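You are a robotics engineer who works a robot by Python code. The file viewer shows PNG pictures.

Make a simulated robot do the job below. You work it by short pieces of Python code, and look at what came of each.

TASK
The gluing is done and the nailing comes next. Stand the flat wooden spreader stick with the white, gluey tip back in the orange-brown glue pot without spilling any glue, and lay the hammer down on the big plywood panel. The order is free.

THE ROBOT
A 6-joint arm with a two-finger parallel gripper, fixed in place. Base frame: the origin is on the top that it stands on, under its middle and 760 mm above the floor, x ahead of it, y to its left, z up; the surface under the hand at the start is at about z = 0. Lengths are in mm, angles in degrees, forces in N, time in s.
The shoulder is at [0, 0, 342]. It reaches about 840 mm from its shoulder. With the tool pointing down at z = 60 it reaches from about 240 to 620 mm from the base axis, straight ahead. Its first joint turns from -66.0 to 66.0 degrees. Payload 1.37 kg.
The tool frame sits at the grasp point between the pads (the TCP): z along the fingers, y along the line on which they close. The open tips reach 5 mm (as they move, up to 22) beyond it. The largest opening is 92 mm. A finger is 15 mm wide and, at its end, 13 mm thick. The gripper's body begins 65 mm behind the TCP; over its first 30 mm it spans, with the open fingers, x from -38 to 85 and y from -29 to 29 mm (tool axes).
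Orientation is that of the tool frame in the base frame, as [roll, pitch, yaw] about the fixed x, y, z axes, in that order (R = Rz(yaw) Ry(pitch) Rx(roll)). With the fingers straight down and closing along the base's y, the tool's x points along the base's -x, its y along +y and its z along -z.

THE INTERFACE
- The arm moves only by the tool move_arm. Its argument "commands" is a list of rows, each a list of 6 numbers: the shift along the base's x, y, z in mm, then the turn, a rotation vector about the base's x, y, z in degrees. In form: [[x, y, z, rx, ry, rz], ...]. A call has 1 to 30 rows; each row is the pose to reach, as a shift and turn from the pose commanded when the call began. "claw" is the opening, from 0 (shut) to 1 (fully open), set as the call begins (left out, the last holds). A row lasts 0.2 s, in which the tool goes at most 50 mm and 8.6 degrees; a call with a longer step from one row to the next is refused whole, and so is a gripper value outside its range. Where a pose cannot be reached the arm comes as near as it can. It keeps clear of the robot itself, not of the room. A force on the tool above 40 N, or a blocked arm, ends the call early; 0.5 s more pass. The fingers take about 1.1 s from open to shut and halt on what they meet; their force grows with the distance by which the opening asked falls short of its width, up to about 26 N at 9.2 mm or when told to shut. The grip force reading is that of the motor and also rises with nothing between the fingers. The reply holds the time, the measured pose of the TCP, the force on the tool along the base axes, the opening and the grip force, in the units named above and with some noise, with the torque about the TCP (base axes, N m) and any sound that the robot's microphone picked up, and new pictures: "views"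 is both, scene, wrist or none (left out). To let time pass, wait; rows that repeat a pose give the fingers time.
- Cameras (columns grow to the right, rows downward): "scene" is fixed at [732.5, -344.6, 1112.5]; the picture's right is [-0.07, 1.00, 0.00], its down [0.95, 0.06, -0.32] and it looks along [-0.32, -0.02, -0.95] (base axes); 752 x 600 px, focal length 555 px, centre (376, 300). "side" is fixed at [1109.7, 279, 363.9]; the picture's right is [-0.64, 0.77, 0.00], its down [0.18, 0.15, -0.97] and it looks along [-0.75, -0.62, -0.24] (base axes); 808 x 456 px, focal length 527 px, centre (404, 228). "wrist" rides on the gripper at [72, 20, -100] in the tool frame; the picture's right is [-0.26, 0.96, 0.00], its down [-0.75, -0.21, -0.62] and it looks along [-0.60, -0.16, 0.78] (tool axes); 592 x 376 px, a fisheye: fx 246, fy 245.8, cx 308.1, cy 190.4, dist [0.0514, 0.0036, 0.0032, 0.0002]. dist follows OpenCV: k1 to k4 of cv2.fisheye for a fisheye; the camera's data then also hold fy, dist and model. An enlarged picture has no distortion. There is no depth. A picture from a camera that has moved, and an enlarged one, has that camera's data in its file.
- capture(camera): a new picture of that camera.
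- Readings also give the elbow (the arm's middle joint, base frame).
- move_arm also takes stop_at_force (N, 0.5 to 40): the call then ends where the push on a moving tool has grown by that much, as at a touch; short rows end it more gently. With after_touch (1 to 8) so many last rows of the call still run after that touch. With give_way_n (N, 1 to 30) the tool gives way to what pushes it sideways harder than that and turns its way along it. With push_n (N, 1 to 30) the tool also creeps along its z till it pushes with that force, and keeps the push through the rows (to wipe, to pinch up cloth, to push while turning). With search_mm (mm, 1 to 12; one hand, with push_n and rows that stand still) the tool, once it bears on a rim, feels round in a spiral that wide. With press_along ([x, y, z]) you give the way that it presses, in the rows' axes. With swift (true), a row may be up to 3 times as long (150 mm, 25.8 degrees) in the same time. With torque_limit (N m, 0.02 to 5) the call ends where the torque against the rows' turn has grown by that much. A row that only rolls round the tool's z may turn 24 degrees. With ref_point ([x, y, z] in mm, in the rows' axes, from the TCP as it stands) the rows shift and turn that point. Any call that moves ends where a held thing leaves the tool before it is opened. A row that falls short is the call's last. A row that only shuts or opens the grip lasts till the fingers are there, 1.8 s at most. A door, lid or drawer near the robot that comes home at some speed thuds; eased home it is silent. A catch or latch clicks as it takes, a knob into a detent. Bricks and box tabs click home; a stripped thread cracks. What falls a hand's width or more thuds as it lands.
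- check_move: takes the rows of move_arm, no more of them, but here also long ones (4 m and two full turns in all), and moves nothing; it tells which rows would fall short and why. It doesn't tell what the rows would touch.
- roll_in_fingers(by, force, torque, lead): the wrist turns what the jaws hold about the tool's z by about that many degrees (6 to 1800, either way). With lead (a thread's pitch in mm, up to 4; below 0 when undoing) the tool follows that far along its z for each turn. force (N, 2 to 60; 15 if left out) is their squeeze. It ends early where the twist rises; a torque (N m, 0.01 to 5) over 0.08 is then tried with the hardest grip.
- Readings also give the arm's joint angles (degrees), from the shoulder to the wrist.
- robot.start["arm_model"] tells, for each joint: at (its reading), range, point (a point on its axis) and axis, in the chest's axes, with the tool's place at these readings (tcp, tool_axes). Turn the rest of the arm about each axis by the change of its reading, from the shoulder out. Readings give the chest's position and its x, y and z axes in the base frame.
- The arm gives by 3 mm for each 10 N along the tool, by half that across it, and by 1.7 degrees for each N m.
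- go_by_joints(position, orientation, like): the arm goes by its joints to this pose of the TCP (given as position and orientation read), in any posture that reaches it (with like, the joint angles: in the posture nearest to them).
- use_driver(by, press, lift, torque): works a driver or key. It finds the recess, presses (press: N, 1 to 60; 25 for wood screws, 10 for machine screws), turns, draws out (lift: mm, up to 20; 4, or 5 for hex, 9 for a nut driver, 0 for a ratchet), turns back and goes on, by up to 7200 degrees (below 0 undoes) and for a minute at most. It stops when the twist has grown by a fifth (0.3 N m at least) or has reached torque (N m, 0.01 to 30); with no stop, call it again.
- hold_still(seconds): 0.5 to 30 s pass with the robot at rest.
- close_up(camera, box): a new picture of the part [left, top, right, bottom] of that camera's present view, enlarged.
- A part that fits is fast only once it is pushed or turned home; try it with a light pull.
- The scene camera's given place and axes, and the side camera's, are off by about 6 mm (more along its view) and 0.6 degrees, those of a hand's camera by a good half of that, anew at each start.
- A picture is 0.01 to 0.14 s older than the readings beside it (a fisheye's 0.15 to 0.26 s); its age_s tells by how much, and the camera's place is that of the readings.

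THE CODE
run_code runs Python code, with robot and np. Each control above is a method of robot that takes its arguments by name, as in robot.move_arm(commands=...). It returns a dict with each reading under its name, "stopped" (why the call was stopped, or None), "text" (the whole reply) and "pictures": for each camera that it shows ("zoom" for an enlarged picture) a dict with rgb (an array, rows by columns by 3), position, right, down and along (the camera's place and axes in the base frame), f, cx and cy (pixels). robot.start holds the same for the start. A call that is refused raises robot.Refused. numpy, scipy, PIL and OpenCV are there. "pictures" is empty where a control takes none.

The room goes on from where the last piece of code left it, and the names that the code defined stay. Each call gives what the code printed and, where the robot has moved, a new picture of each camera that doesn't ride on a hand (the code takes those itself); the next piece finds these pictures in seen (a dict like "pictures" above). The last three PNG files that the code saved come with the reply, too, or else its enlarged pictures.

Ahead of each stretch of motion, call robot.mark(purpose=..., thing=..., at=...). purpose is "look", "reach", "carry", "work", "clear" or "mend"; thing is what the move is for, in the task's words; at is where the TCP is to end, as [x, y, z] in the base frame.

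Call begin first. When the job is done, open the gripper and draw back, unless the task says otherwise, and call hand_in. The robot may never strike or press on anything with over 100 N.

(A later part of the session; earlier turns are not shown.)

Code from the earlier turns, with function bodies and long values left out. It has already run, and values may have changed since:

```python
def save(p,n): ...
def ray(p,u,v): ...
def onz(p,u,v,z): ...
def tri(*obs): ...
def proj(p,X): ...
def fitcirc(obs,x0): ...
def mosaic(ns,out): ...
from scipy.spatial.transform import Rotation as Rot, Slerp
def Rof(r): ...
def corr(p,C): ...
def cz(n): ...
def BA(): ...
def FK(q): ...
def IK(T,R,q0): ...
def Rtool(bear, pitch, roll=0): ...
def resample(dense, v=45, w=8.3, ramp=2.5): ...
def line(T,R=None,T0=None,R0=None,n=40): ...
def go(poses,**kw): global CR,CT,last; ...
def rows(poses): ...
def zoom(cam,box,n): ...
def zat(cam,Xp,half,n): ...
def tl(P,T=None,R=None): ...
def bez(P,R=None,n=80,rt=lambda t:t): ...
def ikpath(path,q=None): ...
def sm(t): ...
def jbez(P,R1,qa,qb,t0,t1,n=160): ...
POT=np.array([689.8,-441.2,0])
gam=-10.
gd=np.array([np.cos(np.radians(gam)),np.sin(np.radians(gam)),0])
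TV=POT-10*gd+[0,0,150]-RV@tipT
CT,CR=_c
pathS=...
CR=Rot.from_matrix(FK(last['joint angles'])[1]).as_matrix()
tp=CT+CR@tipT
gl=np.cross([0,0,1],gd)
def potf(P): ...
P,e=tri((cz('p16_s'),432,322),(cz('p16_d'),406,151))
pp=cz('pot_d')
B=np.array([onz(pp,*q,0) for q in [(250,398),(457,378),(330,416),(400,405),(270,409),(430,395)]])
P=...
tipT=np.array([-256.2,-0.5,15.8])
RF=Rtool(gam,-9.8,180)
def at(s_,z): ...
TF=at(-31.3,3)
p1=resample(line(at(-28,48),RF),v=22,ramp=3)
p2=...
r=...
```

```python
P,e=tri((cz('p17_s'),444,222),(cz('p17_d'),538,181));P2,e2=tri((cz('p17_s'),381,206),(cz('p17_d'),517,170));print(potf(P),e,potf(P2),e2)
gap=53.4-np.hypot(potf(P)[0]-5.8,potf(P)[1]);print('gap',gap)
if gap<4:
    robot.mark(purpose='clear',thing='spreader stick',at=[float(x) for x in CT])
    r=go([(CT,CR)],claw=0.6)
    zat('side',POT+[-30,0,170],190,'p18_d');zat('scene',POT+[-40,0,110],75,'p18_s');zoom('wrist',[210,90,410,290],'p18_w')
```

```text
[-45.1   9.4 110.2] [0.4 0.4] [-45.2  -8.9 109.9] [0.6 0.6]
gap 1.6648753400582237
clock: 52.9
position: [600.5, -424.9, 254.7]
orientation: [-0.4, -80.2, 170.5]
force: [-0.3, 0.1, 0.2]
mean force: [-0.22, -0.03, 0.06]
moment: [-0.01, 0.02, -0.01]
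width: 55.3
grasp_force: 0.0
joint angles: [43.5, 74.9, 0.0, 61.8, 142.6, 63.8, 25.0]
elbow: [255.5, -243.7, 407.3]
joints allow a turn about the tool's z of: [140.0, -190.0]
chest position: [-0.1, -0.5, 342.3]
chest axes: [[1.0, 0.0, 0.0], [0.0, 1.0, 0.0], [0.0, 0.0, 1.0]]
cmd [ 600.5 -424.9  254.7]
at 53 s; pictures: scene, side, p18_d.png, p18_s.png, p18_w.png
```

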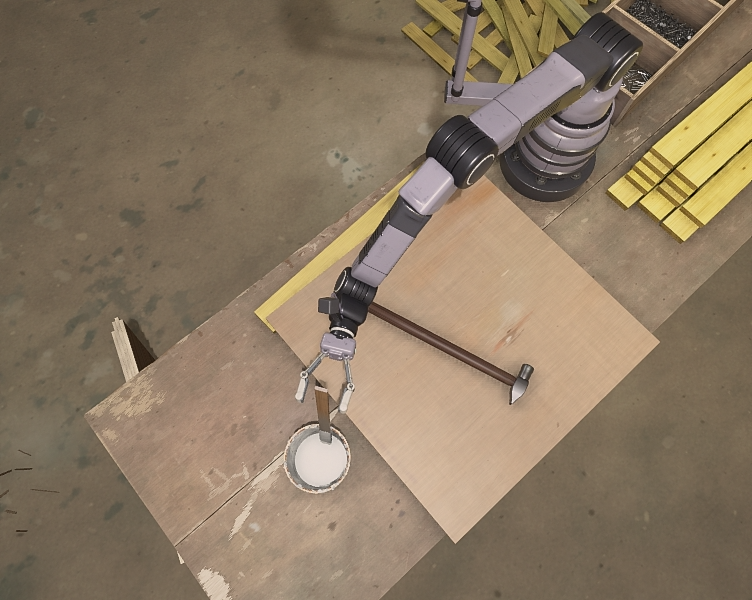

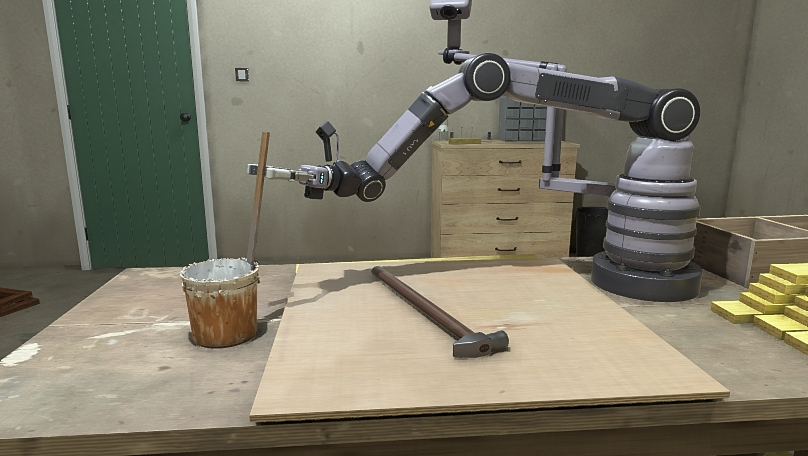

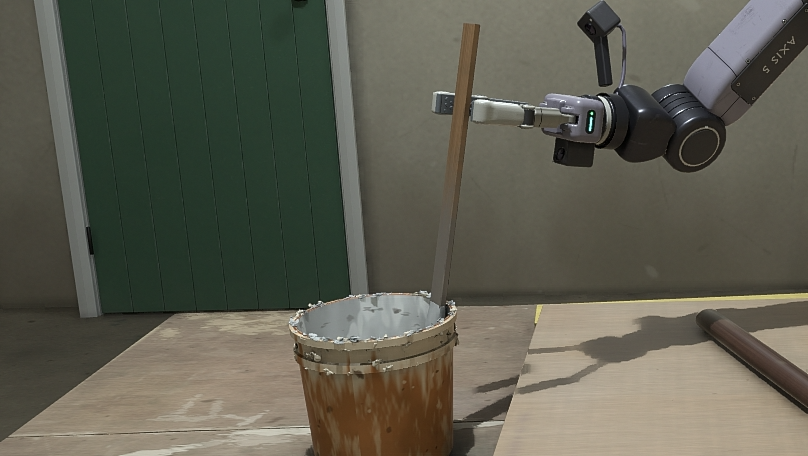

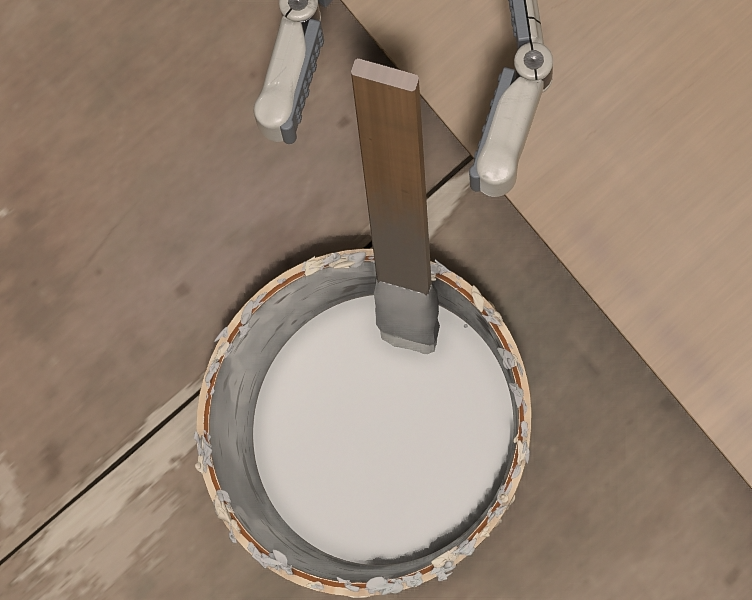

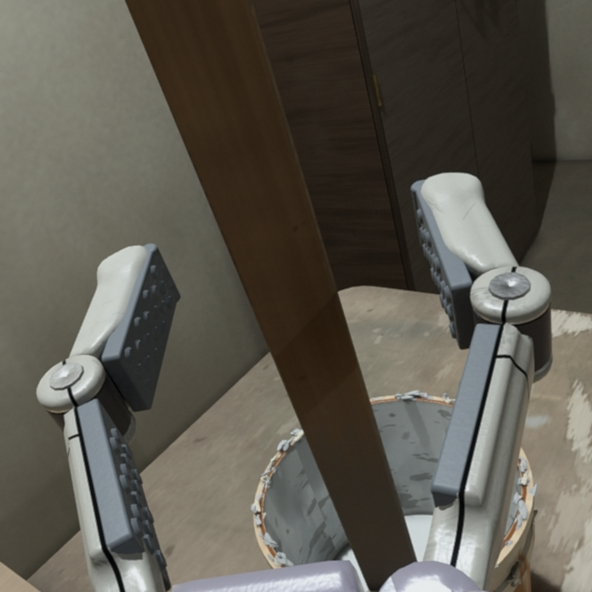

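```python
TW=CT-140*gd+[0,0,60]
pathW=resample(bez([CT,CT-80*gd,TW]),v=32,ramp=3)
print(ikpath(pathW)[-1])
assert 'every row' in robot.check_move(commands=rows(pathW))['text']
robot.mark(purpose='clear',thing='spreader stick',at=[float(x) for x in TW])
r=go(pathW,claw=1.0)
zat('side',POT+[-30,0,170],190,'p19_d');zat('scene',POT+[-40,0,110],75,'p19_s');zoom('scene',[240,150,670,550],'p19_s2')
```

```text
[ 53.3  54.9   0.   99.8 136.8  81.2  17.4   0. ]
clock: 54.6
position: [461.1, -400.7, 315.0]
orientation: [-0.4, -80.2, 170.4]
force: [0.3, 0.3, 0.5]
moment: [0.02, 0.0, 0.0]
width: 92.3
grasp_force: 0.1
joint angles: [53.5, 54.8, 0.0, 100.0, 136.6, 81.2, 17.4]
elbow: [184.5, -250.1, 524.0]
joints allow a turn about the tool's z of: [150.0, -190.0]
chest position: [-0.1, -0.5, 342.3]
chest axes: [[1.0, 0.0, 0.0], [0.0, 1.0, 0.0], [0.0, 0.0, 1.0]]
cmd [ 462.6 -400.6  314.7]
at 55 s; pictures: scene, side, p19_d.png, p19_s.png, p19_s2.png
```

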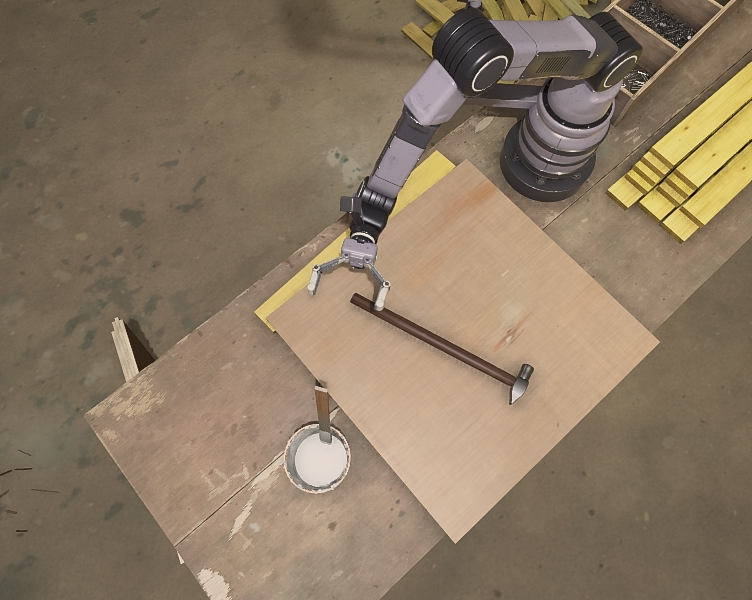

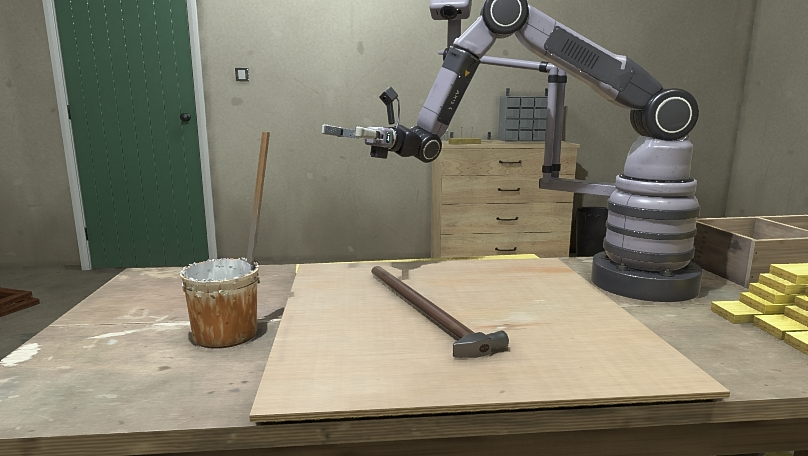

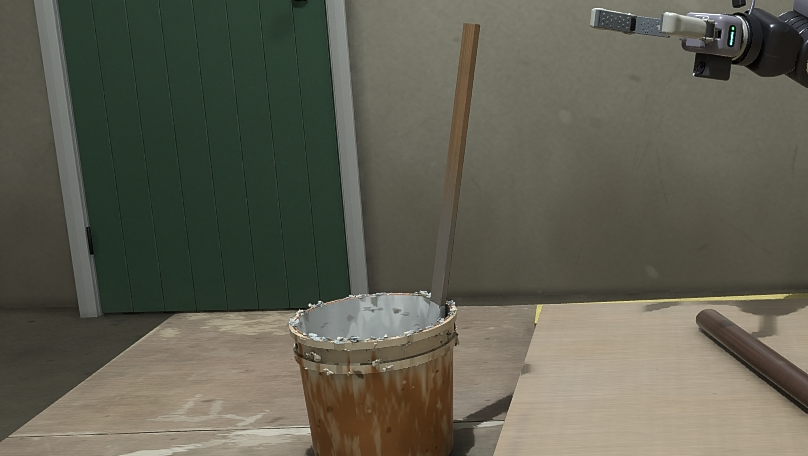

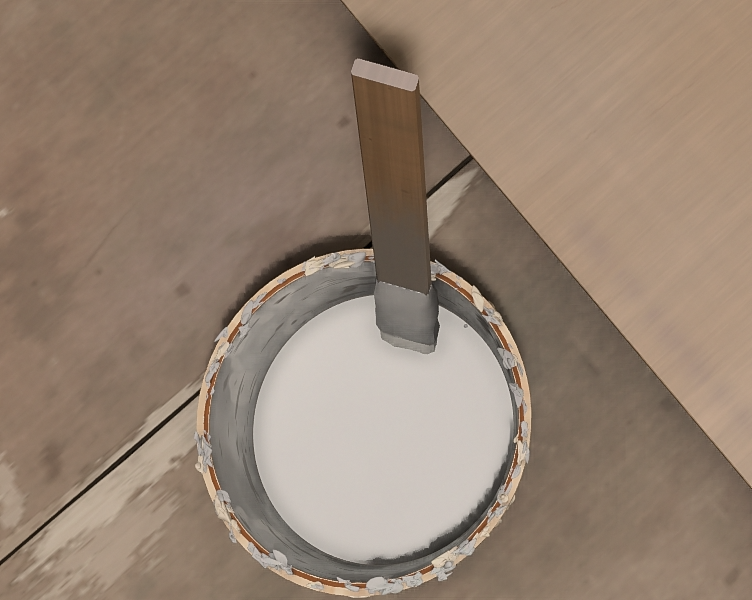

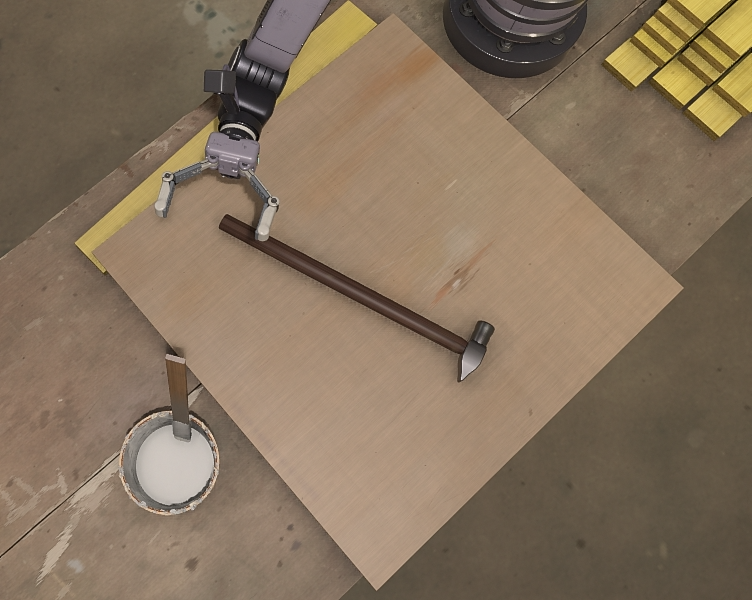

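```python
zoom('scene',[465,240,545,304],'mark')
```

```text
at 55 s; pictures: mark.png
```

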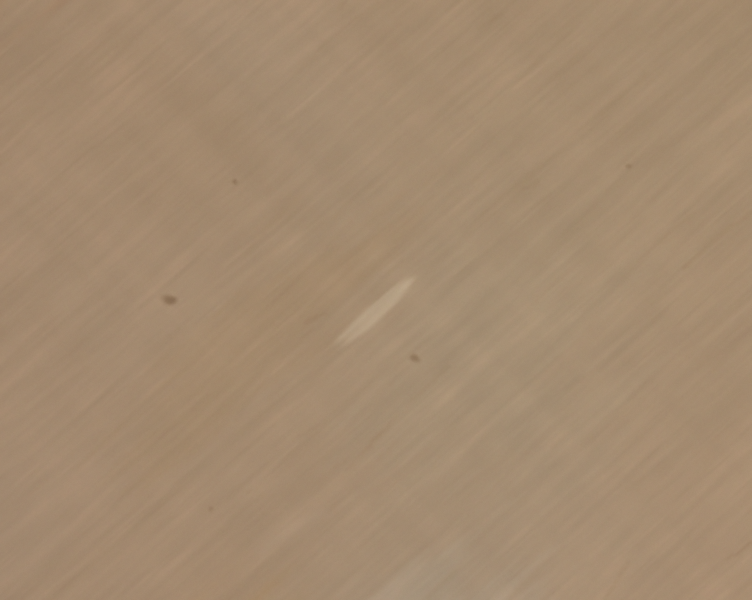

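Request:
hand_in()

```text
Handed in.
```

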